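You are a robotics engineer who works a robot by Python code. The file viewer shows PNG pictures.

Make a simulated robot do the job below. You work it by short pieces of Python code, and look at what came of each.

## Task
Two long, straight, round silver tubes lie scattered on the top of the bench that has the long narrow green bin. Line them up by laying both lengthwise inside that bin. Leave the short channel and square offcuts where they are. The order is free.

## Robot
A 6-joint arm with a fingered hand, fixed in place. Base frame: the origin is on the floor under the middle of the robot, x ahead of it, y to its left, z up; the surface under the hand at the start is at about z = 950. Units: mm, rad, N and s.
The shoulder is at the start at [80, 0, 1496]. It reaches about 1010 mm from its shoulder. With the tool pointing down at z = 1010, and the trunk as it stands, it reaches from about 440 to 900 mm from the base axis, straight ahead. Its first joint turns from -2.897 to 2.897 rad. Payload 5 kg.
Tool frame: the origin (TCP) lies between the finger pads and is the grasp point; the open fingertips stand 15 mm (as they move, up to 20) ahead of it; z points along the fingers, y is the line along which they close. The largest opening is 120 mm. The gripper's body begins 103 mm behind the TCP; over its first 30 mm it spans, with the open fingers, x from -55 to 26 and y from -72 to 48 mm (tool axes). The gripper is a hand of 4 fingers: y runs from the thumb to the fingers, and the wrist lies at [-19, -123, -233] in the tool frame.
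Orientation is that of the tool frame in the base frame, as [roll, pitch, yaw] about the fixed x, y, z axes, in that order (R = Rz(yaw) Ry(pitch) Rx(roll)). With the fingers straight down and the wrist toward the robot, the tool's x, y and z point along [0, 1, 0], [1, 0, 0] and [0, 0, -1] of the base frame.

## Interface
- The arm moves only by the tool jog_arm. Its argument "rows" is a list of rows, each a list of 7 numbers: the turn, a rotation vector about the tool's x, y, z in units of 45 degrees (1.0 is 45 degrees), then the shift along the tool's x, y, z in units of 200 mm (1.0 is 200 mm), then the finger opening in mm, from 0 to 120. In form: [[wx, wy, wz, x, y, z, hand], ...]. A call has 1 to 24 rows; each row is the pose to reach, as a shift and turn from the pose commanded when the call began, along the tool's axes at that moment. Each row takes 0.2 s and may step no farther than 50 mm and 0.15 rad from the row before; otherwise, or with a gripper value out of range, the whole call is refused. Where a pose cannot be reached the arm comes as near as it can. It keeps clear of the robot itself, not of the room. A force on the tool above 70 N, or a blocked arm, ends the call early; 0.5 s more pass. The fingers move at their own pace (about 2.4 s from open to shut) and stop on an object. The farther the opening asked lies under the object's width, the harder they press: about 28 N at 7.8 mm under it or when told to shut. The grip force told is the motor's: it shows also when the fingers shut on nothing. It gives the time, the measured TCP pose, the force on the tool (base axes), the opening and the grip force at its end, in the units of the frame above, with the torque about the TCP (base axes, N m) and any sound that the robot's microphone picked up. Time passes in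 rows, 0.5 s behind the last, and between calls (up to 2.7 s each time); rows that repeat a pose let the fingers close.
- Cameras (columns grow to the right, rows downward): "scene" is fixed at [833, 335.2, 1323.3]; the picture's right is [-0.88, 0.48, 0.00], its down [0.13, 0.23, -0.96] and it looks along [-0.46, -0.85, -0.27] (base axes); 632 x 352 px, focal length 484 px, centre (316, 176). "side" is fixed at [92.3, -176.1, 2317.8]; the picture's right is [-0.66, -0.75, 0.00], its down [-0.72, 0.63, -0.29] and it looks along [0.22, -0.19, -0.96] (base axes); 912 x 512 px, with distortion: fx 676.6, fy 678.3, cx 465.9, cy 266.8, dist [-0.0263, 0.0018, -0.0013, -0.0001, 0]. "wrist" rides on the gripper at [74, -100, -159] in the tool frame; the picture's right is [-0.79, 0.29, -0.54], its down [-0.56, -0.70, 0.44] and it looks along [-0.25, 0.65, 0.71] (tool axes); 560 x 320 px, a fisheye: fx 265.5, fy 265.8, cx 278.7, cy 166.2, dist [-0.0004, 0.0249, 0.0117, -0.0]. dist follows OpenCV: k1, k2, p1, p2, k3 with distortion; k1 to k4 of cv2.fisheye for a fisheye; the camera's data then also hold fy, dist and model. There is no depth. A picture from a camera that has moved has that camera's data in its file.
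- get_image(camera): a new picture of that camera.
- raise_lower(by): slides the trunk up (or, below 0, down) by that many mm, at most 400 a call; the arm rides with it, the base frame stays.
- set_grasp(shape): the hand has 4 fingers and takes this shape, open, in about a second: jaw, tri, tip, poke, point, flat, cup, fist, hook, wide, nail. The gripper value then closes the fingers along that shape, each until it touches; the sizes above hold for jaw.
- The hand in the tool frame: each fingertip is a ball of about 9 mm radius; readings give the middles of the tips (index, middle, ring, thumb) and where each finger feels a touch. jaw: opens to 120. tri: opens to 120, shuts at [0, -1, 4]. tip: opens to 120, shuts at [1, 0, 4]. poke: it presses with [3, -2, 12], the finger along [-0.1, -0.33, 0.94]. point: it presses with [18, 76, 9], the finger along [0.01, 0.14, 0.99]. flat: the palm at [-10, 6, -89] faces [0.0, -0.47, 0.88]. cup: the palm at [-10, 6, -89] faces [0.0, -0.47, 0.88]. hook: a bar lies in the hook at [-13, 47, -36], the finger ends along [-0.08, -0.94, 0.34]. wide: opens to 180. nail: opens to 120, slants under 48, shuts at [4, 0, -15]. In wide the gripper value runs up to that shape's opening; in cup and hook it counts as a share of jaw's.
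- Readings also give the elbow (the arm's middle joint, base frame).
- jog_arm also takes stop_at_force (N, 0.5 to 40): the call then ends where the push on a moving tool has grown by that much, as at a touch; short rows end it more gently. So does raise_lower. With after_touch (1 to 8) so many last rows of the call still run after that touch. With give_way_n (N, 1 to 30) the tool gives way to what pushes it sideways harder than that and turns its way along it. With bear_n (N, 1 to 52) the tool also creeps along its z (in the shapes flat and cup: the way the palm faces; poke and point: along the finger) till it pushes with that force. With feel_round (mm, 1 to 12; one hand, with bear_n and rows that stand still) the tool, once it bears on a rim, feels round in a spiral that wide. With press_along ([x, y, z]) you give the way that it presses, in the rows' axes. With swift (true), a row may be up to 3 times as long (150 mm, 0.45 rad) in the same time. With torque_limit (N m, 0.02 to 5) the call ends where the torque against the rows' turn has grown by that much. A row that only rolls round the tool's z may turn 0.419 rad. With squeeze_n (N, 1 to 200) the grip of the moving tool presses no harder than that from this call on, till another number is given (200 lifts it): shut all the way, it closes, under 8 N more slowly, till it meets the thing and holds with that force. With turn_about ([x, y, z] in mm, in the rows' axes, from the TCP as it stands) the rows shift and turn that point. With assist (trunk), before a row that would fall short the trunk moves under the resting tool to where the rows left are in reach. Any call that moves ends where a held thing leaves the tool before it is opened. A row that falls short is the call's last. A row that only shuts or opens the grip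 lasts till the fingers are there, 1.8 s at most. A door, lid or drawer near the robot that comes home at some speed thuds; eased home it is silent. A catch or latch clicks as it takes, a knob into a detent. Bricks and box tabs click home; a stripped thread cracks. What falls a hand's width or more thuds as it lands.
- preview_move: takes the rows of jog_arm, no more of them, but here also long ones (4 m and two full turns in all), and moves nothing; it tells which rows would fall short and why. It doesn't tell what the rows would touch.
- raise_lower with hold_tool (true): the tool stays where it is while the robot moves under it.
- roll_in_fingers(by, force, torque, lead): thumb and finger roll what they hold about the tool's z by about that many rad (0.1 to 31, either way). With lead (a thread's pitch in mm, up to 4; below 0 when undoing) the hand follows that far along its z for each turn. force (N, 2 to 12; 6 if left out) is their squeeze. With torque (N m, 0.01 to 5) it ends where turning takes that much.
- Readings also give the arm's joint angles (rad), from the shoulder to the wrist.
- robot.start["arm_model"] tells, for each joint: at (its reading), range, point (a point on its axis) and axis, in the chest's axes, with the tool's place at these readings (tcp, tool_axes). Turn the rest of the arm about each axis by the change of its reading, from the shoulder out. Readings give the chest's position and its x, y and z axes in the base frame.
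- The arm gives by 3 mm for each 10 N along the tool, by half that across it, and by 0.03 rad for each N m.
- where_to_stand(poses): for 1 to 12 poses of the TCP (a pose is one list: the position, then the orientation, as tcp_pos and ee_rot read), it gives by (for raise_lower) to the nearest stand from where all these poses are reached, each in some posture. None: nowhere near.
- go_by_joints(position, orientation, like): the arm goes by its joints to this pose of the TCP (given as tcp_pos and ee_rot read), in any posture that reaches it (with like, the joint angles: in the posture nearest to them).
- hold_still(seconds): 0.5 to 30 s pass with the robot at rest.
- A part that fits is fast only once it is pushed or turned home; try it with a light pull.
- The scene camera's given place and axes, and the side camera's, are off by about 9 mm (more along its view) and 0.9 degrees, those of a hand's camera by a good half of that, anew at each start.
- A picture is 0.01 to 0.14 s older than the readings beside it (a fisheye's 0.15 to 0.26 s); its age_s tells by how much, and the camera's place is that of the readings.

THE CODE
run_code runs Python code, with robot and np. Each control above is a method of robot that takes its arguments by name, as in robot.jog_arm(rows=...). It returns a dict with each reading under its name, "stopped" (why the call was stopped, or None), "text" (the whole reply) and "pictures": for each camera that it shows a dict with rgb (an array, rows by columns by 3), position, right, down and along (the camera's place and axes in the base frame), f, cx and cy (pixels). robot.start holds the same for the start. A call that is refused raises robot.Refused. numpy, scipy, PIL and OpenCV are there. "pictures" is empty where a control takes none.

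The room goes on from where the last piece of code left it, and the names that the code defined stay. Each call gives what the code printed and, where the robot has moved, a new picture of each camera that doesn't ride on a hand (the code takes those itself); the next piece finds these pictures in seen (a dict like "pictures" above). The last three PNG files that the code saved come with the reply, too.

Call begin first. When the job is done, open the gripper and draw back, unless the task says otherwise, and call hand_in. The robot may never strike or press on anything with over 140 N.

Request:
begin()

```text
The code runs in /workdir/runs/start0.
time: 0.0
tcp_pos: [503.4, -508.4, 1196.3]
ee_rot: [-3.14, 0.001, 1.569]
ft_force: [-0.7, 0.2, -1.2]
wrist_torque: [-0.03, 0.0, 0.0]
width: 119.7
grasp_force: 0.1
shape: jaw
fingertips: [[7.8, 68.5, 4.4], [-14.3, 69.2, 5.3], [-36.5, 68.9, 0.0], [-0.4, -69.2, 2.2]]
joint angles: [1.054, 0.805, 0.0, 1.457, 0.576, -1.855, -0.771]
elbow: [240.9, -275.9, 1242.0]
trunk travel left (down, up): [-775.0, 65.0]
chest position: [0.3, -0.4, 1496.7]
chest axes: [[1.0, 0.0, -0.0001], [0.0, 1.0, 0.0002], [0.0001, -0.0002, 1.0]]
at 0 s; pictures: scene, side
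```

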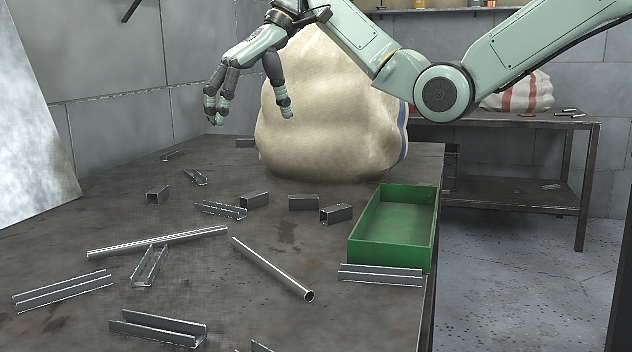

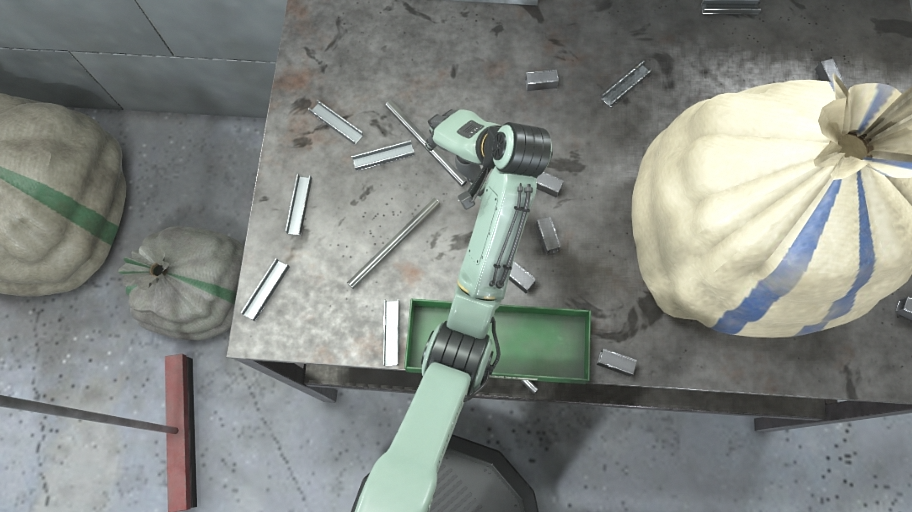

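```python
import numpy as np, cv2
from PIL import Image
print(robot.start.keys())
for k,v in robot.start.items():
    if k not in('pictures','text'): print(k,v)
for k,v in robot.start['pictures'].items():
    print(k,{a:b for a,b in v.items() if a!='rgb'})
def save(rgb,name,s=2,crop=None):
    im=Image.fromarray(rgb)
    if crop: im=im.crop(crop)
    im=im.resize((int(im.width*s),int(im.height*s)),Image.LANCZOS); im.save(name)
P0=robot.start['pictures']
w=robot.get_image(camera='wrist')
print(w.keys())
W0=w['pictures']['wrist']
print({a:b for a,b in W0.items() if a!='rgb'})
save(P0['scene']['rgb'],'scene.png',2.5)
save(P0['side']['rgb'],'side.png',3,(220,50,680,420))
save(W0['rgb'],'wrist.png',2.5)
```

```text
dict_keys(['stopped', 'text', 'time', 'tcp_pos', 'ee_rot', 'ft_force', 'wrist_torque', 'width', 'grasp_force', 'shape', 'fingertips', 'joint angles', 'elbow', 'trunk travel left (down, up)', 'chest position', 'chest axes', 'pictures', 'arm_model'])
stopped None
time 0.0
tcp_pos [503.4, -508.4, 1196.3]
ee_rot [-3.14, 0.001, 1.569]
ft_force [-0.7, 0.2, -1.2]
wrist_torque [-0.03, 0.0, 0.0]
width 119.7
grasp_force 0.1
shape jaw
fingertips [[7.8, 68.5, 4.4], [-14.3, 69.2, 5.3], [-36.5, 68.9, 0.0], [-0.4, -69.2, 2.2]]
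joint angles [1.054, 0.805, 0.0, 1.457, 0.576, -1.855, -0.771]
elbow [240.9, -275.9, 1242.0]
trunk travel left (down, up) [-775.0, 65.0]
chest position [0.3, -0.4, 1496.7]
chest axes [[1.0, 0.0, -0.0001], [0.0, 1.0, 0.0002], [0.0001, -0.0002, 1.0]]
arm_model {'at': [1.05348, 0.80512, 0.0, 1.45752, 0.57631, -1.85476, -0.77161], 'range': [[-2.86234, 2.86234], [-1.15192, 2.16421], [0.0, 0.0], [0.03491, 2.56563], [-2.86234, 2.86234], [-2.00713, 2.00713], [-3.00197, 3.00197]], 'point': [[79.9, 0.3, 105.1], [79.9, 0.3, 0.1], [123.4, -76.2, -84.6], [238.3, -278.2, -254.1], [291.9, -372.4, -214.5], [379.9, -527.1, -67.0], [422.1, -527.1, -122.9]], 'axis': [[0.0001, -0.0002, -1.0], [-0.8692, -0.4945, 0.0], [0.0, 0.0, 0.0], [-0.8692, -0.4945, 0.0], [0.3808, -0.6692, 0.6381], [-0.5569, -0.7169, -0.4195], [0.6019, -0.0002, -0.7986]], 'slides': [False, False, False, False, False, False, False], 'tcp': [502.9, -507.7, -300.0], 'tool_axes': [[0.0001, 1.0, -0.0002], [1.0, -0.0001, 0.0001], [0.0001, -0.0002, -1.0]]}
scene {'position': array([ 833. ,  335.2, 1323.3]), 'right': array([-0.8784,  0.4779,  0.    ]), 'down': array([ 0.1274,  0.2342, -0.9638]), 'along': array([-0.4606, -0.8466, -0.2666]), 'f': 483.6, 'cx': 316.0, 'cy': 176.0, 'age_s': 0.094}
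wrist {'position': array([ 401.9, -434.8, 1352. ]), 'right': array([ 0.2881, -0.7894,  0.5422]), 'down': array([-0.6999, -0.56  , -0.4433]), 'along': array([ 0.6536, -0.2517, -0.7137]), 'f': 265.5, 'cx': 278.7, 'cy': 166.2, 'fy': 265.8, 'dist': array([-0.0004,  0.0249,  0.0117, -0.    ]), 'model': 'fisheye', 'age_s': 0.229}
side {'position': array([  92.3, -176.1, 2317.8]), 'right': array([-0.663 , -0.7486,  0.    ]), 'down': array([-0.7162,  0.6344, -0.2908]), 'along': array([ 0.2177, -0.1928, -0.9568]), 'f': 676.6, 'cx': 465.9, 'cy': 266.8, 'fy': 678.3, 'dist': array([-0.0263,  0.0018, -0.0013, -0.0001,  0.    ]), 'model': 'radial', 'age_s': 0.097}
dict_keys(['stopped', 'text', 'taken', 'pictures'])
{'position': array([ 401.9, -434.8, 1352. ]), 'right': array([ 0.2881, -0.7894,  0.5422]), 'down': array([-0.6999, -0.56  , -0.4433]), 'along': array([ 0.6536, -0.2517, -0.7137]), 'f': 265.5, 'cx': 278.7, 'cy': 166.2, 'fy': 265.8, 'dist': array([-0.0004,  0.0249,  0.0117, -0.    ]), 'model': 'fisheye', 'age_s': 0.229}
at 0 s; pictures: scene.png, side.png, wrist.png
```

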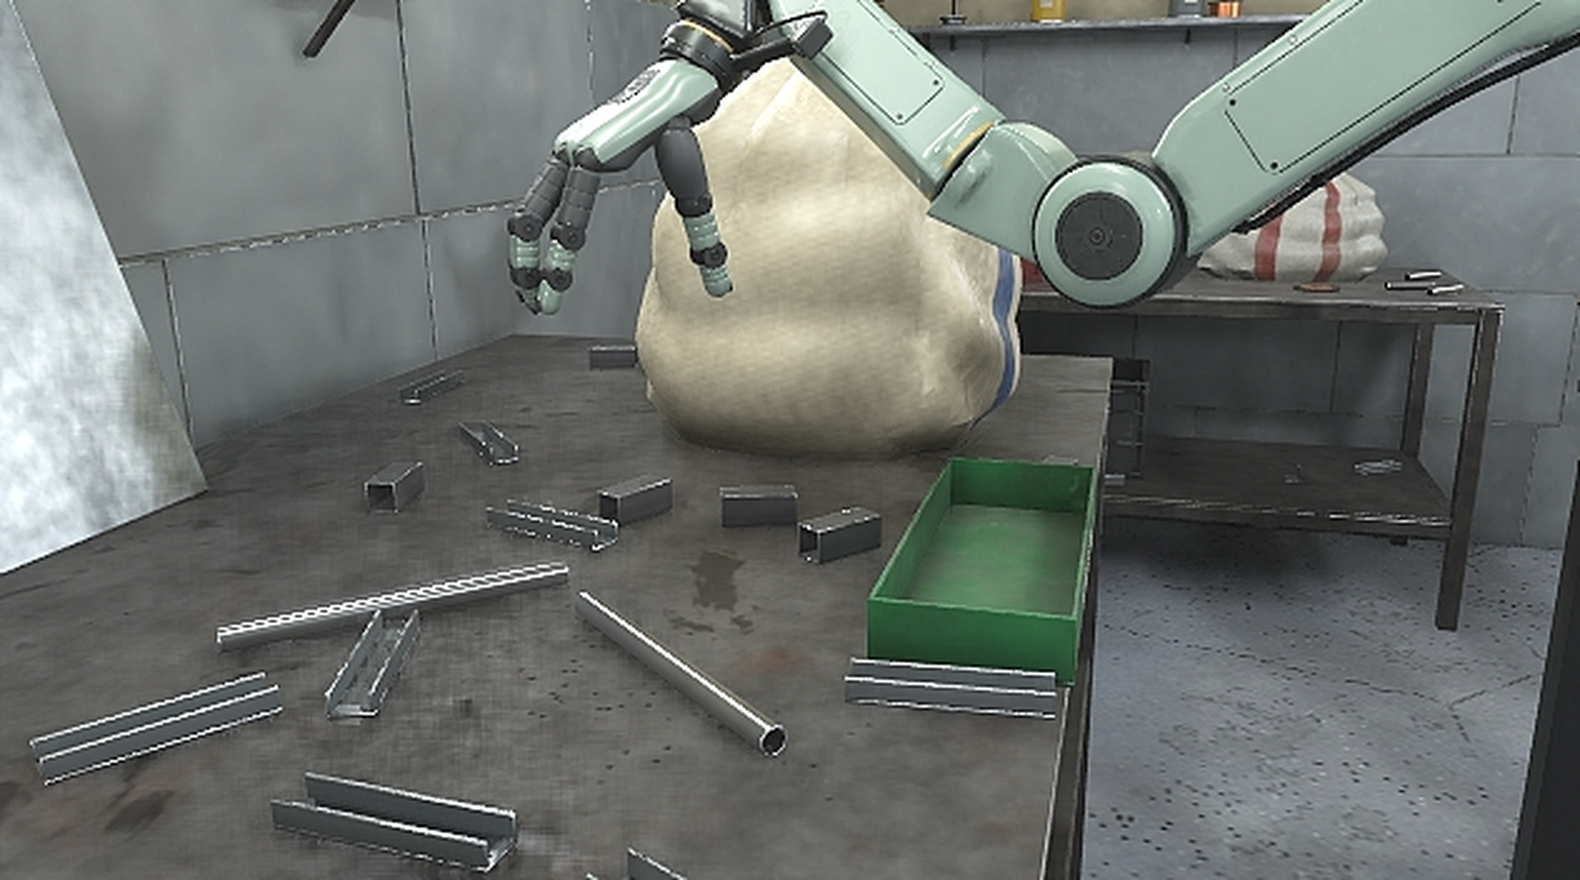

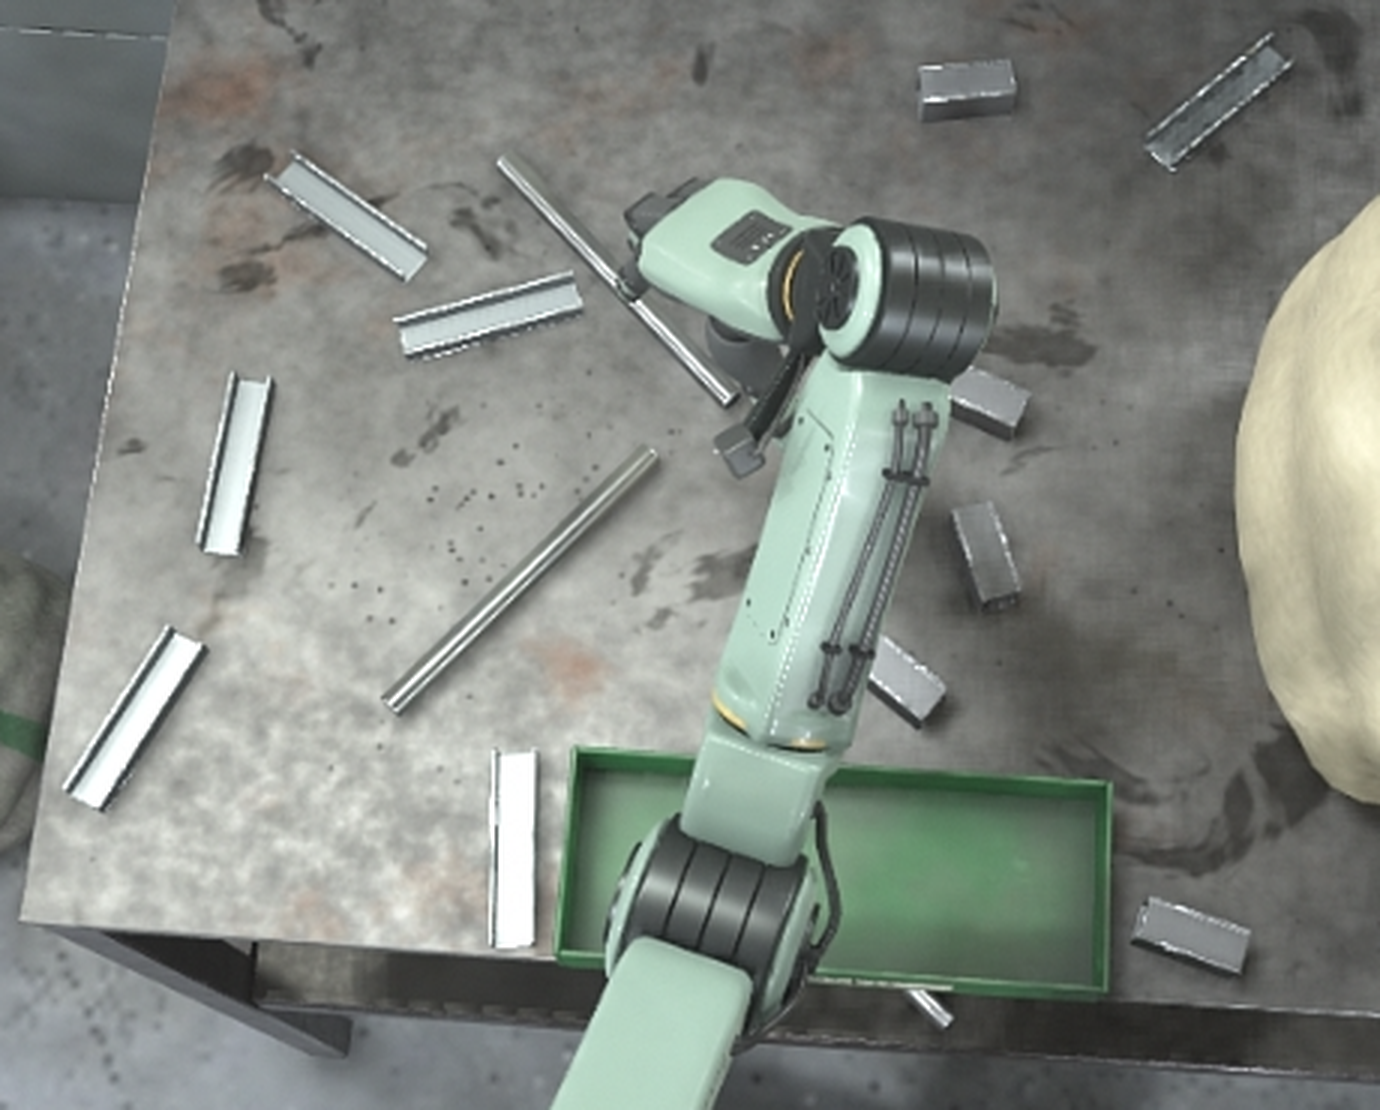

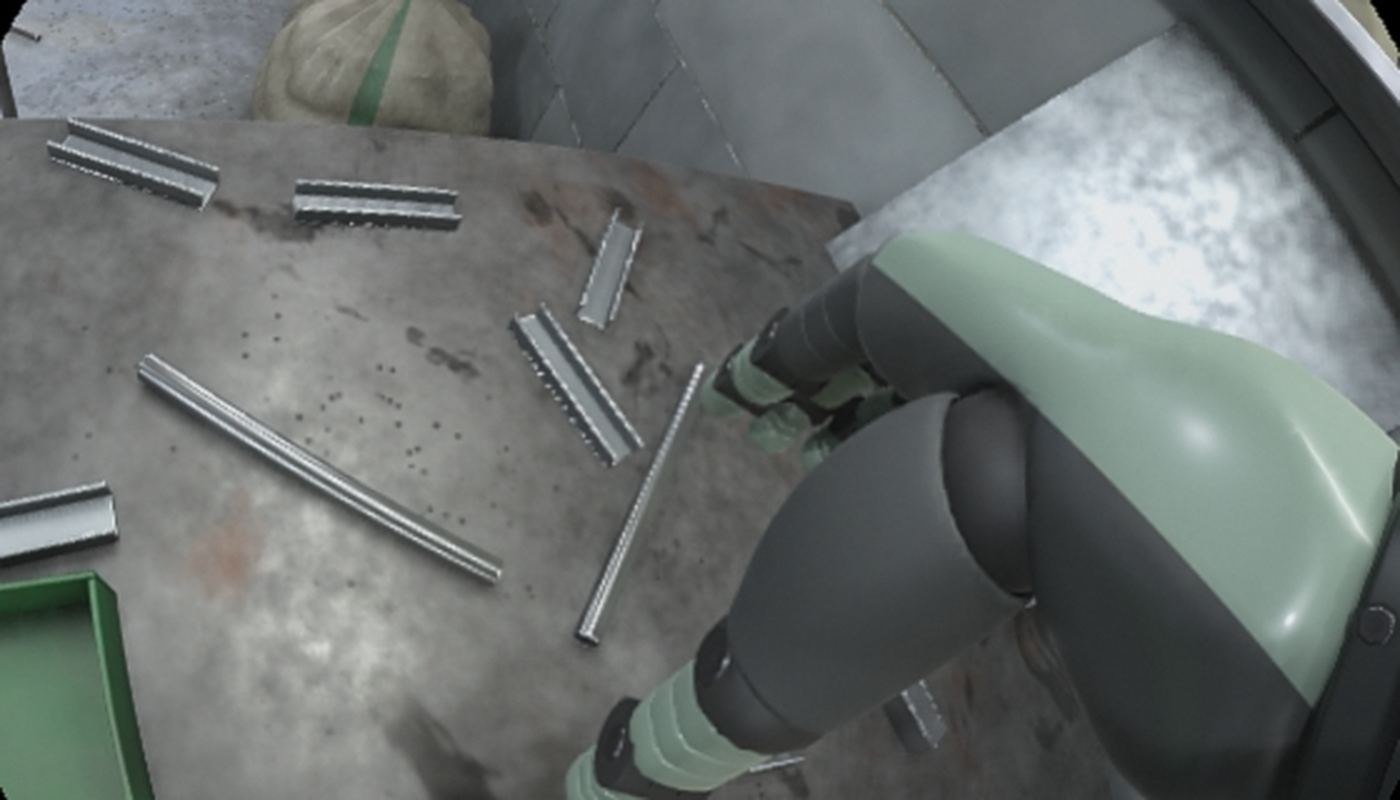

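```python
from scipy.spatial.transform import Rotation as Rot
def ray(cam,u,v):
    f=cam['f'];fy=cam.get('fy',f)
    K=np.array([[f,0,cam['cx']],[0,fy,cam['cy']],[0,0,1.]])
    p=np.array([[[u,v]]],float)
    if cam.get('model')=='fisheye':
        x=(u-cam['cx'])/f;y=(v-cam['cy'])/fy;td=np.hypot(x,y);k=cam['dist'];t=td
        for i in range(20):
            g=t*(1+k[0]*t**2+k[1]*t**4+k[2]*t**6+k[3]*t**8)-td
            t-=g/(1+3*k[0]*t**2+5*k[1]*t**4+7*k[2]*t**6+9*k[3]*t**8)
        d=np.array([x/td*np.sin(t),y/td*np.sin(t),np.cos(t)])
    elif cam.get('model')=='radial':
        q=cv2.undistortPoints(p,K,np.array(cam['dist'],float))[0,0]; d=np.array([q[0],q[1],1])
    else: d=np.array([(u-cam['cx'])/f,(v-cam['cy'])/fy,1])
    d=d[0]*cam['right']+d[1]*cam['down']+d[2]*cam['along']
    return np.array(cam['position'],float),d/np.linalg.norm(d)
def proj(cam,P):
    d=np.array(P,float)-cam['position'];x,y,z=d@cam['right'],d@cam['down'],d@cam['along']
    f=cam['f'];fy=cam.get('fy',f)
    if cam.get('model')=='fisheye':
        r=np.hypot(x,y);t=np.arctan2(r,z);k=cam['dist'];td=t*(1+k[0]*t**2+k[1]*t**4+k[2]*t**6+k[3]*t**8)
        a,b=x/r*td,y/r*td
    elif cam.get('model')=='radial':
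        a,b=x/z,y/z;k=cam['dist'];r2=a*a+b*b;s=1+k[0]*r2+k[1]*r2**2+k[4]*r2**3
        a,b=a*s+2*k[2]*a*b+k[3]*(r2+2*a*a),b*s+k[2]*(r2+2*b*b)+2*k[3]*a*b
    else: a,b=x/z,y/z
    return np.array([a*f+cam['cx'],b*fy+cam['cy']])
def onz(cam,u,v,z):
    o,d=ray(cam,u,v);return o+d*(z-o[2])/d[2]
def tri(obs):
    A=np.zeros((3,3));b=np.zeros(3);rs=[ray(*o) for o in obs]
    for o,d in rs:
        M=np.eye(3)-np.outer(d,d);A+=M;b+=M@o
    p=np.linalg.solve(A,b)
    return p,[round(float(np.linalg.norm(np.cross(p-o,d))),1) for o,d in rs]
np.set_printoptions(precision=1,suppress=True)
SC,SD=P0['scene'],P0['side']
sc=lambda x,y:(SC,x/2.5-.3,y/2.5-.3)
sd=lambda x,y:(SD,220+x/3-.33,50+y/3-.33)
wr=lambda x,y:(W0,x/2.5-.3,y/2.5-.3)
F={'A_near':[sc(773,740),sd(391,707),wr(146,365)],'A_far':[sc(581,600),sd(655,455),wr(498,575)],
'B_1':[sc(568,574),sd(731,400),wr(587,638)],'B_2':[sc(219,637),sd(502,160),wr(701,367)],
'bin_c1':[sc(870,598),sd(573,747),wr(93,573)],'bin_c2':[sc(1078,620),sd(556,960)],'bin_c3':[sc(950,459),sd(1113,782)],'bin_c4':[sc(1096,467),sd(1108,992)]}
for k,o in F.items():
    print(k,*tri(o),[onz(*a,960 if k[0]!='b' else 1010) for a in o])
```

```text
A_near [ 531.5 -237.5  961.7] [2.8, 4.9, 5.1] [array([ 533.7, -237. ,  960. ]), array([ 531. , -242.4,  960. ]), array([ 531.8, -231. ,  960. ])]
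A_far [ 557.1 -498.7  955.6] [5.5, 6.1, 7.1] [array([ 564. , -494.4,  960. ]), array([ 551.6, -502.3,  960. ]), array([ 554., -491.,  960.])]
B_1 [ 550.1 -568.6  952.6] [0.2, 5.2, 5.1] [array([ 555.6, -550.4,  960. ]), array([ 547.4, -571.7,  960. ]), array([ 547.7, -560.9,  960. ])]
B_2 [ 812.2 -566.1  956.4] [1.6, 7.2, 6.7] [array([ 811.9, -553.3,  960. ]), array([ 809.4, -572.4,  960. ]), array([ 810.8, -558.7,  960. ])]
bin_c1 [ 416.6 -311.2 1001.4] [3.1, 3.3, 4.4] [array([ 432.1, -292.1, 1010. ]), array([ 413.3, -313.3, 1010. ]), array([ 414.9, -309.9, 1010. ])]
bin_c2 [ 316.3 -216.1  998.7] [2.4, 2.4] [array([ 335.4, -199.1, 1010. ]), array([ 312.7, -214. , 1010. ])]
bin_c3 [ 161.4 -571.8  995. ] [3.1, 3.1] [array([ 192.9, -534.1, 1010. ]), array([ 158.3, -565.2, 1010. ])]
bin_c4 [  65.1 -472.   999.2] [5.0, 5.0] [array([  92.5, -450.3, 1010. ]), array([  61.9, -465.9, 1010. ])]
at 0 s; pictures: none, as the robot has not moved
```

```python
S={'r':robot.start}
def upd(r):
    S['r']=r; return r
def pose(r=None):
    r=r or S['r']; return np.array(r['tcp_pos'],float),Rot.from_euler('xyz',r['ee_rot'])
def Rdown(yawdeg,tilt=0):
    return Rot.from_euler('xyz',[np.pi,0,np.radians(yawdeg)])*Rot.from_euler('x',tilt,degrees=True)
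def show(r):
    print({k:r.get(k) for k in('stopped','time','tcp_pos','ee_rot','ft_force','wrist_torque','width','grasp_force','joint angles','elbow')})
    ex=[k for k in r if k not in robot.start]
    for k in ex: print('  ',k,r[k])
G={'w':120}
def mkrows(p,R,w,step=30,astep=0.1,hold=0):
    p0,R0=pose()
    d=R0.inv().apply(np.array(p,float)-p0); rv=(R0.inv()*R).as_rotvec()
    n=int(max(1,np.ceil(np.linalg.norm(d)/step),np.ceil(np.linalg.norm(rv)/astep)))
    rows=[[*(rv*i/n/(np.pi/4)),*(d*i/n/200),w] for i in range(1,n+1)]
    rows+= [rows[-1]]*hold
    return [[float(x) for x in r] for r in rows]
def move(p,R=None,w=None,step=30,astep=0.1,hold=0,quiet=False,**kw):
    if R is None:R=pose()[1]
    if w is None:w=G['w']
    G['w']=w
    rows=mkrows(p,R,w,step,astep,hold)
    assert len(rows)<=24,len(rows)
    r=upd(robot.jog_arm(rows=rows,**kw))
    if not quiet: show(r)
    return r
def prev(p,R,step=30,astep=.1):
    print(robot.preview_move(rows=mkrows(p,R,G['w'],step,astep))['text'])
def grip(w,n=1,**kw):
    G['w']=w
    r=upd(robot.jog_arm(rows=[[0,0,0,0,0,0,w]]*n,**kw)); return r
def ps(p,yaw): return [*map(float,p),*map(float,Rdown(yaw).as_euler('xyz'))]
print(robot.where_to_stand(poses=[ps((544,-367,965),95),ps((544,-367,1100),95),ps((680,-566,965),0),ps((680,-566,1100),0),ps((240,-393,970),45),ps((240,-393,1100),45)])['text'])
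for p,y in [((544,-367,965),95),((680,-566,965),0),((240,-393,970),45)]:
    print(p,y);prev(p,Rdown(y))
for w_ in (60,40,30,20,14):
    r=grip(w_,2);print(w_,r['width'],r['fingertips'])
print(r['text'])
```

```text
by: None
(544, -367, 965) 95
every row is in reach
fingertips at the last pose, as now bent (base frame): [[611.0, -352.0, 961.0], [614.0, -374.0, 960.0], [616.0, -396.0, 965.0], [475.0, -372.0, 962.0]]
(680, -566, 965) 0
would fall short: row 15, 16 (row 15: the arm is stretched; short by 10.0 mm and 0.052 rad; the last pose is in reach with the trunk moved by -150.0 mm; with assist the robot looks for a place from which the rows are in reach)
fingertips at the last pose, as now bent (base frame): [[688.0, -633.0, 960.0], [666.0, -634.0, 959.0], [644.0, -634.0, 964.0], [680.0, -496.0, 963.0]]
(240, -393, 970) 45
every row is in reach
fingertips at the last pose, as now bent (base frame): [[294.0, -435.0, 965.0], [279.0, -451.0, 964.0], [263.0, -467.0, 969.0], [191.0, -344.0, 967.0]]
60 59.0 [[8.0, 39.4, 5.1], [-14.1, 38.9, 3.9], [-36.0, 40.6, -0.1], [0.5, -40.8, 3.0]]
40 39.6 [[8.7, 28.6, 5.5], [-14.2, 28.3, 4.6], [-34.8, 29.8, 0.0], [-1.1, -30.2, 4.1]]
30 28.1 [[9.0, 23.6, 5.2], [-13.9, 24.2, 5.2], [-34.4, 25.3, 0.1], [1.0, -25.3, 4.0]]
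20 19.3 [[8.1, 17.6, 5.1], [-14.3, 18.8, 4.8], [-35.4, 19.8, -0.3], [0.4, -19.7, 3.2]]
14 13.4 [[7.6, 15.4, 4.9], [-14.6, 15.8, 5.1], [-34.7, 17.2, 0.8], [-0.4, -16.0, 2.9]]
time: 8.1
tcp_pos: [503.3, -508.4, 1196.3]
ee_rot: [-3.14, 0.001, 1.569]
ft_force: [0.4, 0.6, 0.3]
mean force: [-0.06, -0.17, 0.24]
wrist_torque: [0.0, -0.02, 0.02]
width: 13.4
grasp_force: 0.0
shape: jaw
fingertips: [[7.6, 15.4, 4.9], [-14.6, 15.8, 5.1], [-34.7, 17.2, 0.8], [-0.4, -16.0, 2.9]]
joint angles: [1.054, 0.805, 0.0, 1.457, 0.576, -1.855, -0.771]
elbow: [240.9, -275.9, 1242.0]
joints allow a turn about the tool's z of: [2.094, -0.524]
trunk travel left (down, up): [-775.0, 65.0]
chest position: [0.3, -0.4, 1496.7]
chest axes: [[1.0, 0.0, 0.0], [0.0, 1.0, 0.0002], [0.0, -0.0002, 1.0]]
at 8 s; pictures: scene, side
```

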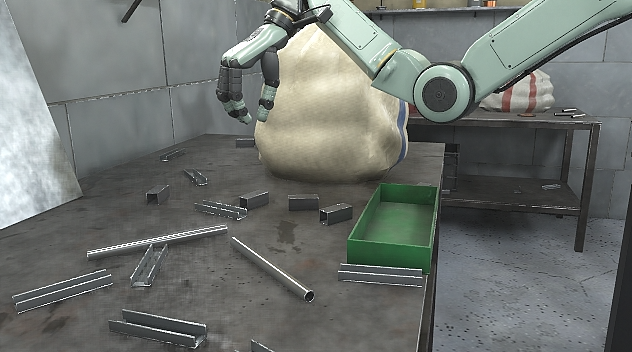

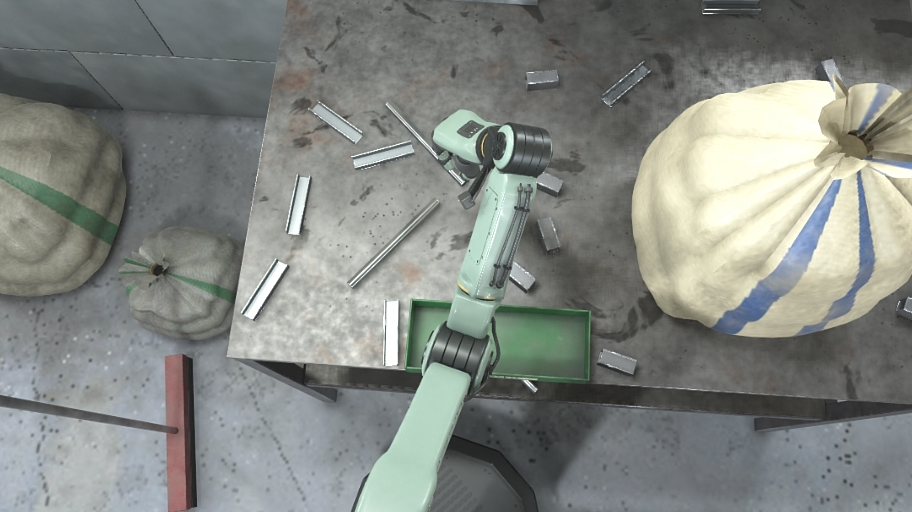

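```python
from scipy.optimize import least_squares
AM=robot.start['arm_model']
AT=np.array(AM['at']);PT=np.array(AM['point']);AX=np.array(AM['axis']);RG=np.array(AM['range'])
def fk(q,chest):
    R=np.eye(3);t=np.zeros(3);pts=[]
    for i in range(7):
        pts.append(R@PT[i]+t+chest)
        if np.linalg.norm(AX[i])>0.5:
            Ri=Rot.from_rotvec(AX[i]/np.linalg.norm(AX[i])*(q[i]-AT[i])).as_matrix()
            t=t+R@(PT[i]-Ri@PT[i]);R=R@Ri
    return R@np.array(AM['tcp'])+t+chest,Rot.from_matrix(R@np.array(AM['tool_axes']).T),np.array(pts)
IDX=[0,1,3,4,5,6]
def ik(p,R,q0,dz=0):
    chest=np.array([.3,-.4,1496.7+dz])
    def full(x):
        q=np.zeros(7);q[IDX]=x;return q
    def f(x):
        a,b,_=fk(full(x),chest);return np.r_[a-p,300*(b*R.inv()).as_rotvec()]
    s=least_squares(f,np.clip(np.array(q0)[IDX],RG[IDX,0]+1e-3,RG[IDX,1]-1e-3),bounds=(RG[IDX,0],RG[IDX,1]))
    q=full(s.x);return q,np.linalg.norm(s.fun),fk(q,chest)[2]
q0=np.array(S['r']['joint angles'])
for dz in (0,-60,-100,-150):
  print('dz',dz)
  for p,y in [((544,-367,965),95),((544,-367,1080),95),((680,-566,965),0),((680,-566,1080),0),((240,-393,965),45),((240,-393,1080),45)]:
    q,e,pts=ik(np.array(p),Rdown(y),q0,dz)
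    print(p,y,np.round(q,2).tolist(),round(e,1),'elbow',pts[3],'wrist',pts[5])
```

```text
dz 0
(544, -367, 965) 95 [0.86, 0.38, 0.0, 1.49, 0.51, -1.47, -0.89] 0.0 elbow [ 203.5 -142.9 1133.9] wrist [ 423.2 -397.1 1198. ]
(544, -367, 1080) 95 [0.86, 0.48, 0.0, 1.69, 0.52, -1.73, -0.75] 0.0 elbow [ 225.4 -168.2 1153.4] wrist [ 423.2 -397.1 1313. ]
(680, -566, 965) 0 [0.66, 1.08, 0.0, 0.21, -0.63, -0.9, 1.21] 31.7 elbow [ 378.2 -230.5 1337.5] wrist [ 627.6 -423.1 1204.4]
(680, -566, 1080) 0 [0.65, 1.23, 0.0, 0.21, -0.57, -1.08, 1.1] 1.4 elbow [ 395.3 -240.8 1396.8] wrist [ 659.  -442.1 1313.1]
(240, -393, 965) 45 [1.39, -0.09, 0.0, 2.1, 0.35, -1.46, -0.54] 0.0 elbow [  80.4   -1.4 1087.8] wrist [ 139.3 -319.8 1198. ]
(240, -393, 1080) 45 [1.39, 0.06, 0.0, 2.32, 0.36, -1.81, -0.41] 0.0 elbow [  91.7  -62.5 1092.8] wrist [ 139.3 -319.8 1313. ]
dz -60
(544, -367, 965) 95 [0.86, 0.42, 0.0, 1.61, 0.51, -1.61, -0.81] 0.0 elbow [ 212.9 -153.7 1081.7] wrist [ 423.2 -397.1 1198. ]
(544, -367, 1080) 95 [0.86, 0.56, 0.0, 1.76, 0.53, -1.85, -0.67] 0.0 elbow [ 242.4 -187.9 1111.7] wrist [ 423.2 -397.1 1313. ]
(680, -566, 965) 0 [0.65, 1.15, 0.0, 0.21, -0.6, -0.99, 1.15] 14.0 elbow [ 388.1 -236.3 1307.7] wrist [ 645.6 -433.9 1199.7]
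(680, -566, 1080) 0 [0.65, 1.15, 0.0, 0.55, -0.52, -1.31, 0.95] 0.0 elbow [ 388.6 -235.6 1307.6] wrist [ 660.5 -443.1 1313.1]
(240, -393, 965) 45 [1.39, -0.03, 0.0, 2.23, 0.35, -1.64, -0.48] 0.0 elbow [  85.3  -27.5 1028.8] wrist [ 139.3 -319.8 1198. ]
(240, -393, 1080) 45 [1.39, 0.19, 0.0, 2.4, 0.39, -2.0, -0.33] 0.0 elbow [ 100.9 -112.1 1044. ] wrist [ 139.3 -319.8 1313. ]
dz -100
(544, -367, 965) 95 [0.86, 0.46, 0.0, 1.67, 0.51, -1.7, -0.76] 0.0 elbow [ 221.6 -163.9 1049.7] wrist [ 423.2 -397.1 1198. ]
(544, -367, 1080) 95 [0.86, 0.62, 0.0, 1.79, 0.55, -1.93, -0.62] 0.0 elbow [ 255.1 -202.5 1087.4] wrist [ 423.2 -397.1 1313. ]
(680, -566, 965) 0 [0.65, 1.21, 0.0, 0.21, -0.58, -1.06, 1.11] 4.5 elbow [ 393.5 -239.7 1288.7] wrist [ 655.7 -440.  1198.4]
(680, -566, 1080) 0 [0.65, 1.17, 0.0, 0.63, -0.51, -1.39, 0.91] 0.0 elbow [ 390.3 -236.9 1274.3] wrist [ 660.5 -443.1 1313.1]
(240, -393, 965) 45 [1.39, 0.03, 0.0, 2.3, 0.36, -1.77, -0.43] 0.0 elbow [ 89.8 -51.9 991.2] wrist [ 139.3 -319.8 1198. ]
(240, -393, 1080) 45 [1.4, 0.21, 0.0, 2.44, 0.41, -2.01, -0.3] 24.7 elbow [ 101.8 -122.6 1007.2] wrist [ 135.2 -312.3 1289.9]
dz -150
(544, -367, 965) 95 [0.86, 0.52, 0.0, 1.73, 0.53, -1.8, -0.7] 0.0 elbow [ 234.9 -179.3 1013.3] wrist [ 423.2 -397.1 1198. ]
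(544, -367, 1080) 95 [0.86, 0.7, 0.0, 1.81, 0.58, -2.01, -0.56] 4.5 elbow [ 270.3 -220.8 1059.7] wrist [ 422.8 -397.7 1309.6]
(680, -566, 965) 0 [0.65, 1.16, 0.0, 0.46, -0.53, -1.24, 1.0] 0.0 elbow [ 389.1 -236.  1219.5] wrist [ 660.5 -443.1 1198.1]
(680, -566, 1080) 0 [0.65, 1.22, 0.0, 0.67, -0.5, -1.48, 0.86] 0.0 elbow [ 394.5 -240.  1242.3] wrist [ 660.5 -443.1 1313.1]
(240, -393, 965) 45 [1.39, 0.13, 0.0, 2.37, 0.37, -1.92, -0.37] 0.0 elbow [ 96.8 -90.1 948.2] wrist [ 139.3 -319.8 1198. ]
(240, -393, 1080) 45 [1.42, 0.26, 0.0, 2.48, 0.46, -2.01, -0.26] 55.6 elbow [ 102.  -138.9  962.7] wrist [ 128.1 -305.9 1260.1]
at 8 s; pictures: none, as the robot has not moved
```

```python
WV=[]
def wshot(name=None,s=2.5):
    c=robot.get_image(camera='wrist')['pictures']['wrist']; c['tcp']=pose(); c['tips']=S['r'].get('fingertips'); WV.append(c)
    if name: save(c['rgb'],name,s)
    return c
move((480,-430,1120),Rdown(95),w=45,hold=2); wshot('w1.png')
move((544,-367,1060),Rdown(95),hold=2); wshot('w2.png')
```

```text
{'stopped': None, 'time': 9.5, 'tcp_pos': [478.6, -428.8, 1117.9], 'ee_rot': [3.138, 0.0, 1.661], 'ft_force': [-0.5, 0.0, 0.2], 'wrist_torque': [0.05, 0.01, 0.0], 'width': 44.0, 'grasp_force': 0.0, 'joint angles': [1.026, 0.552, 0.0, 1.695, 0.602, -1.866, -0.824], 'elbow': [206.1, -210.9, 1169.4]}
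   mean force [-0.17, 0.41, 0.13]
   joints allow a turn about the tool's z of [2.094, -0.349]
{'stopped': None, 'time': 10.9, 'tcp_pos': [546.5, -365.2, 1058.7], 'ee_rot': [-3.139, 0.0, 1.659], 'ft_force': [-1.1, -0.1, -0.1], 'wrist_torque': [0.05, -0.04, -0.03], 'width': 44.1, 'grasp_force': 0.0, 'joint angles': [0.852, 0.459, 0.0, 1.658, 0.511, -1.686, -0.768], 'elbow': [221.4, -162.9, 1149.5]}
   mean force [0.43, 0.22, -0.61]
   joints allow a turn about the tool's z of [2.094, -0.873]
at 11 s; pictures: scene, side, w1.png, w2.png
```

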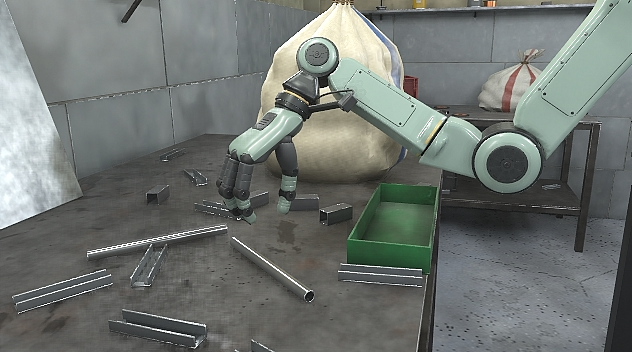

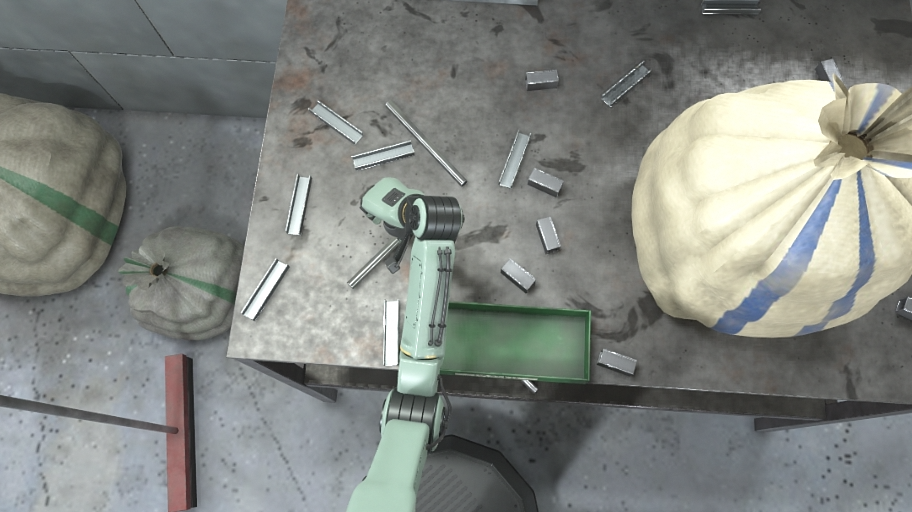

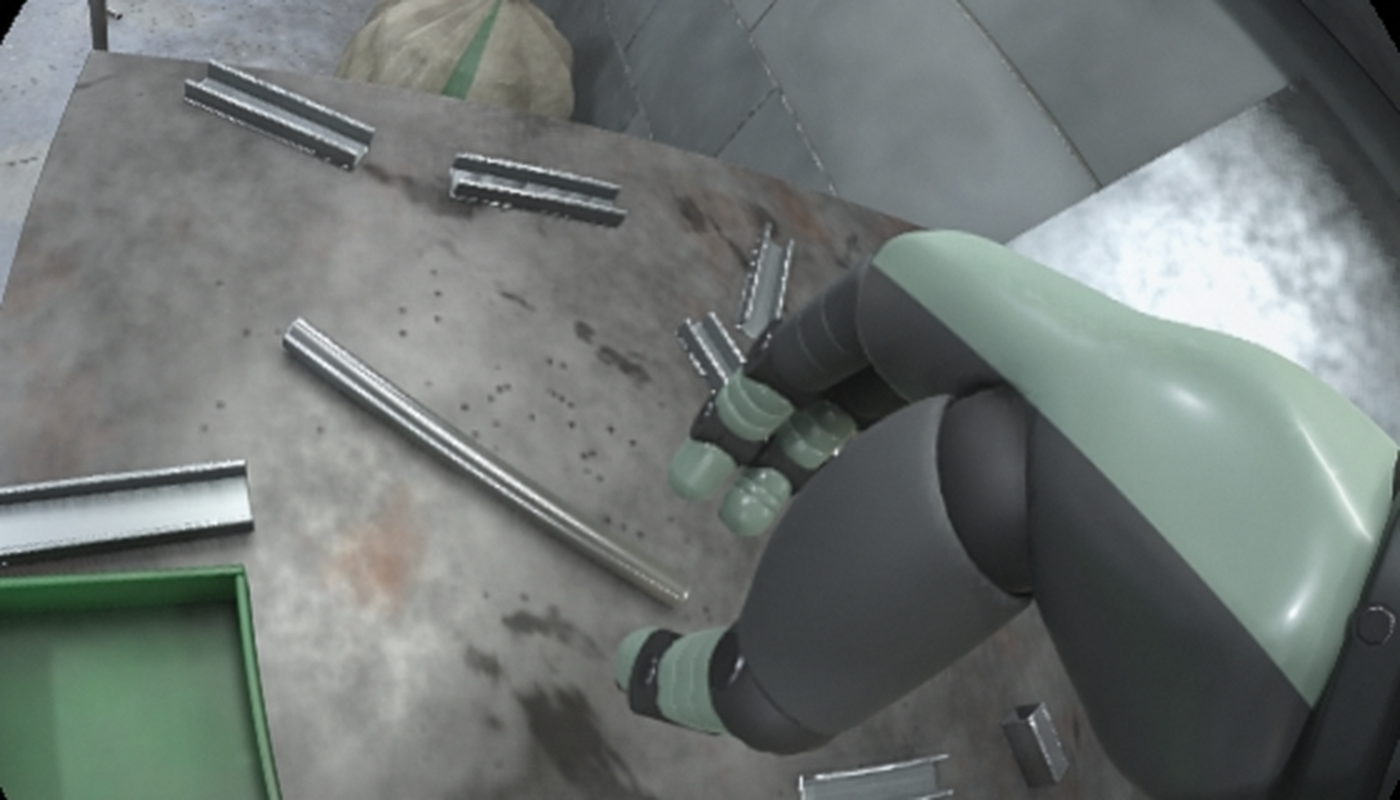

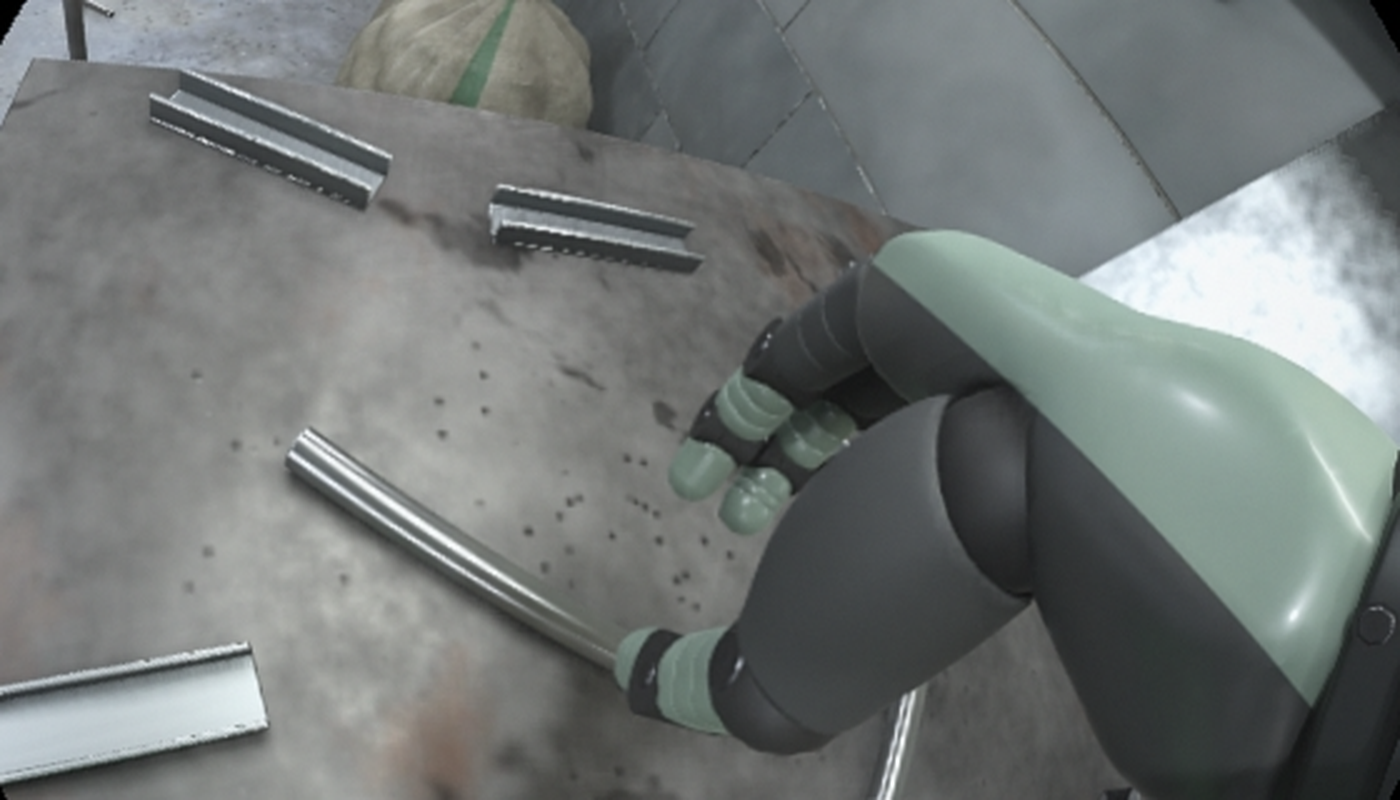

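```python
W1,W2=WV
ww=lambda c,x,y:(c,x/2.5-.3,y/2.5-.3)
pts={'A_near':[wr(146,365),ww(W1,293,333),ww(W2,298,447)],
'A_far':[wr(498,575),ww(W1,683,598)],
's1':[wr(110,370),ww(W1,246,332),ww(W2,235,444)],
's2':[wr(245,335),ww(W1,402,310),ww(W2,439,401)],
's3':[wr(245,355),ww(W1,403,333),ww(W2,442,434)],
's4':[wr(278,316),ww(W1,438,293),ww(W2,484,375)],
's5':[wr(278,339),ww(W1,437,319),ww(W2,485,410)],
's6':[wr(458,436),ww(W1,633,442),ww(W2,730,555)],
'binc':[wr(93,573),ww(W1,243,567)],
'ch':[wr(106,483),ww(W1,245,462),ww(W2,248,643)]}
for k,o in pts.items(): print(k,*tri(o))
p,R=W2['tcp']
for t in W2['tips']: print(t,(proj(W2,p+R.apply(t))+.3)*2.5, (proj(seen['scene'],p+R.apply(t))), np.linalg.norm(p+R.apply(t)-W2['position']))
save(seen['scene']['rgb'],'s.png',6,(200,140,340,250))
```

```text
A_near [ 528.3 -234.5  965.6] [1.5, 0.3, 1.5]
A_far [ 550.6 -491.   965.4] [1.5, 1.5]
s1 [ 515.7 -210.8  952.4] [1.0, 0.6, 1.5]
s2 [ 592.8 -263.1  952.9] [0.6, 0.5, 1.0]
s3 [ 580.1 -274.2  954.3] [1.0, 0.4, 1.4]
s4 [ 619.  -270.7  953.5] [0.5, 0.6, 1.0]
s5 [ 606.5 -281.5  949.9] [0.8, 0.4, 1.1]
s6 [ 623.8 -422.6  954.6] [1.0, 0.4, 1.4]
binc [ 415.2 -307.5 1003.4] [0.0, 0.0]
ch [ 457.5 -269.   971.8] [1.3, 0.2, 1.5]
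[8.1, 32.0, 5.1] [703.7 457.8] [250.2 217.3] 221.02232467288476
[-14.4, 31.5, 4.4] [756.2 493.5] [244.4 212.8] 227.82245548221692
[-34.6, 32.5, 0.5] [807.4 517. ] [238.4 207.3] 234.2069451973779
[0.3, -33.7, 3.2] [663.2 643. ] [283.4 207.2] 189.42715013594736
at 11 s; pictures: s.png
```

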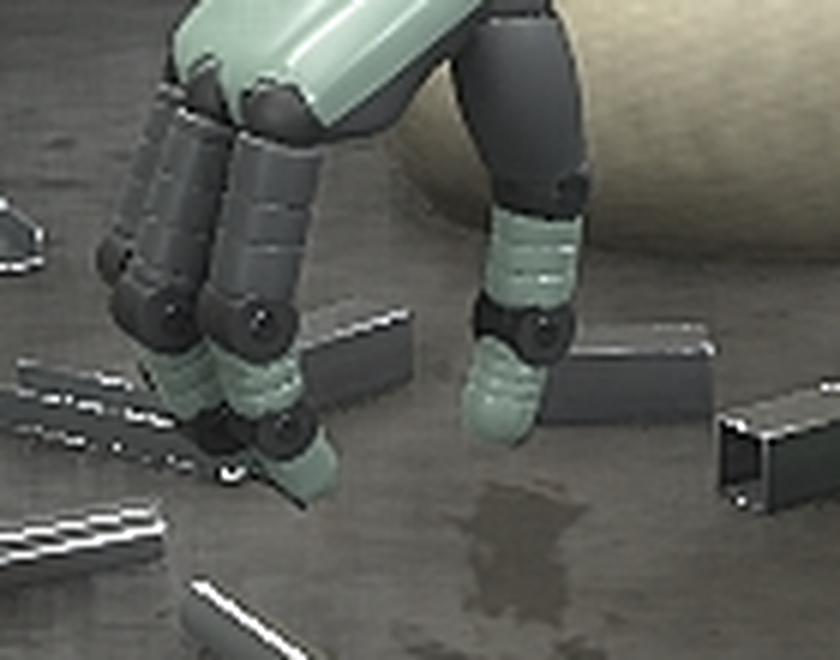

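```python
def corr(cam,x):
    # x: 3 transl (cam axes), 3 rot (cam axes)
    B=np.array([cam['right'],cam['down'],cam['along']]).T
    B2=B@Rot.from_rotvec(x[3:]).as_matrix()
    c=dict(cam);c['position']=cam['position']+B@x[:3];c['right'],c['down'],c['along']=B2.T
    return c
def kind(c): return {'fisheye':0,'radial':1}.get(c.get('model'),2)
OBS={k:list(v) for k,v in pts.items()}
OBS['A_near']+=[sc(773,740),sd(391,707)]
OBS['A_far']+=[sc(581,600),sd(655,455)]
OBS['binc']+=[sc(870,598),sd(573,747)]
for k in('B_1','B_2','bin_c2','bin_c3','bin_c4'):OBS[k]=list(F[k])
OBS['s2']+=[sd(356,585)];OBS['s3']+=[sd(385,589)];OBS['s4']+=[sd(367,618)]
OBS['s2']=OBS['s2'][:3];OBS['s3']=OBS['s3'][:3];OBS['s4']=OBS['s4'][:3]
OBS['ch']+=[sd(494,749),sc(852,659)]
OBS['tablecorner']=[sd(21,918),ww(W1,92,51),ww(W2,33,59)]
p,R=W2['tcp'];T=[p+R.apply(t) for t in W2['tips']]
KN=[(T[0],ww(W2,695,473)),(T[1],ww(W2,747,507)),(T[3],ww(W2,648,660)),(T[0],(SC,200+308/6-.5,140+472/6-.5)),(T[3],(SC,200+497/6-.5,140+412/6-.5))]
def BA():
    keys=list(OBS)
    x0=np.r_[np.zeros(18),np.concatenate([tri(OBS[k])[0] for k in keys])]
    def res(x):
        C=x[:18].reshape(3,6);out=[]
        for i,k in enumerate(keys):
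            P=x[18+3*i:21+3*i]
            for c,u,v in OBS[k]: out+=list((proj(corr(c,C[kind(c)]),P)-[u,v])/0.8)
        for P,(c,u,v) in KN: out+=list((proj(corr(c,C[kind(c)]),P)-[u,v])/1.2)
        for j,s in enumerate((.55,1,1)): out+=list(C[j,:3]/(6*s))+list(C[j,3:]/(.01*s))
        return np.array(out)
    s=least_squares(res,x0,loss='soft_l1',x_scale='jac')
    C=s.x[:18].reshape(3,6);Pn={k:s.x[18+3*i:21+3*i] for i,k in enumerate(keys)}
    for k in keys: print(k,Pn[k],[np.round(proj(corr(c,C[kind(c)]),Pn[k])-[u,v],1).tolist() for c,u,v in OBS[k]])
    for P,(c,u,v) in KN: print(proj(corr(c,C[kind(c)]),P)-[u,v])
    print(C[:,:3],np.degrees(C[:,3:]))
    return C,Pn
CC,PN=BA()
fix=lambda c:corr(c,CC[kind(c)])
```

```text
A_near [ 533.8 -232.6  961.9] [[0.6, 0.7], [-0.1, 0.6], [0.3, -0.9], [0.5, -0.3], [-0.7, 0.5]]
A_far [ 558.6 -493.4  960.6] [[1.1, 0.5], [-0.4, -0.7], [2.6, 0.2], [-0.2, -0.5]]
s1 [ 518.1 -211.3  956.1] [[-0.5, -0.3], [-0.2, 0.5], [0.4, -0.2]]
s2 [ 595.  -263.3  956.7] [[-0.1, -0.2], [-0.0, 0.3], [0.1, -0.1]]
s3 [ 582.6 -274.4  957.9] [[-0.2, 0.2], [-0.1, 0.2], [0.2, -0.3]]
s4 [ 621.  -270.8  957.4] [[-0.2, -0.2], [0.1, 0.4], [0.0, -0.1]]
s5 [ 608.5 -281.7  953.9] [[-0.2, 0.0], [0.2, 0.3], [-0.0, -0.2]]
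s6 [ 627.5 -422.1  957.2] [[-0.3, 0.1], [0.1, 0.4], [0.1, -0.4]]
binc [ 419.2 -307.2 1002.4] [[0.6, -0.6], [-0.3, 0.4], [0.1, -0.2], [-0.0, 0.3]]
ch [ 459.6 -270.3  980. ] [[-1.5, -0.4], [-0.5, -0.4], [0.2, 0.6], [0.5, -0.8], [-1.7, 0.7]]
B_1 [ 553.3 -562.2  958.2] [[-0.9, -0.3], [0.4, 0.7], [-0.2, -0.1]]
B_2 [ 814.  -558.   961.6] [[-0.1, -0.1], [-0.2, 0.4], [0.3, 0.2]]
bin_c2 [ 318.5 -210.  1001.1] [[0.4, 0.1], [0.0, -0.5]]
bin_c3 [ 167.1 -562.9 1000.6] [[-0.3, -0.1], [0.0, 0.2]]
bin_c4 [  70.  -464.8 1003.3] [[0.4, 0.1], [0.0, -0.3]]
tablecorner [582.3  45.2 957.8] [[0.1, -0.0], [-0.7, 0.1], [0.4, -0.1]]
[-0.5 -0.5]
[-0.1  0.3]
[ 0.6 -0.2]
[-1.  0.]
[ 0.2 -0. ]
[[  4.6  -5.    1.6]
 [ -0.9  -1.8   6.2]
 [  0.9  -0.5 -10.5]] [[-0.1 -0.4 -0.3]
 [-0.1 -0.3 -0.6]
 [ 0.1  0.1  0.3]]
at 11 s; pictures: none, as the robot has not moved
```

```python
def line_overlay(c,segs,name,s=2.5,crop=None):
    im=Image.fromarray(c['rgb']);x0=y0=0
    if crop: im=im.crop(crop);x0,y0=crop[:2]
    im=np.array(im.resize((int(im.width*s),int(im.height*s)),Image.LANCZOS))
    cf=fix(c)
    for a,b in segs:
        for t in np.linspace(0,1,15):
            u=(proj(cf,np.array(a)*(1-t)+np.array(b)*t)+.5-[x0,y0])*s
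            cv2.circle(im,(int(u[0]),int(u[1])),2,(255,0,0),-1)
    Image.fromarray(im).save(name)
move((546.5,-362,1000),Rdown(95.4),step=15,hold=2); c=wshot()
line_overlay(c,[(PN['A_near'],PN['A_far'])],'w.png')
```

```text
{'stopped': None, 'time': 12.1, 'tcp_pos': [545.3, -366.4, 1000.6], 'ee_rot': [-3.139, 0.0, 1.659], 'ft_force': [-0.3, 0.0, -0.1], 'wrist_torque': [0.02, 0.03, 0.04], 'width': 44.1, 'grasp_force': 0.2, 'joint angles': [0.853, 0.41, 0.0, 1.559, 0.508, -1.557, -0.841], 'elbow': [208.4, -148.8, 1136.7]}
   mean force [0.32, -0.06, -0.28]
   joints allow a turn about the tool's z of [2.443, -1.745]
at 12 s; pictures: scene, side, w.png
```

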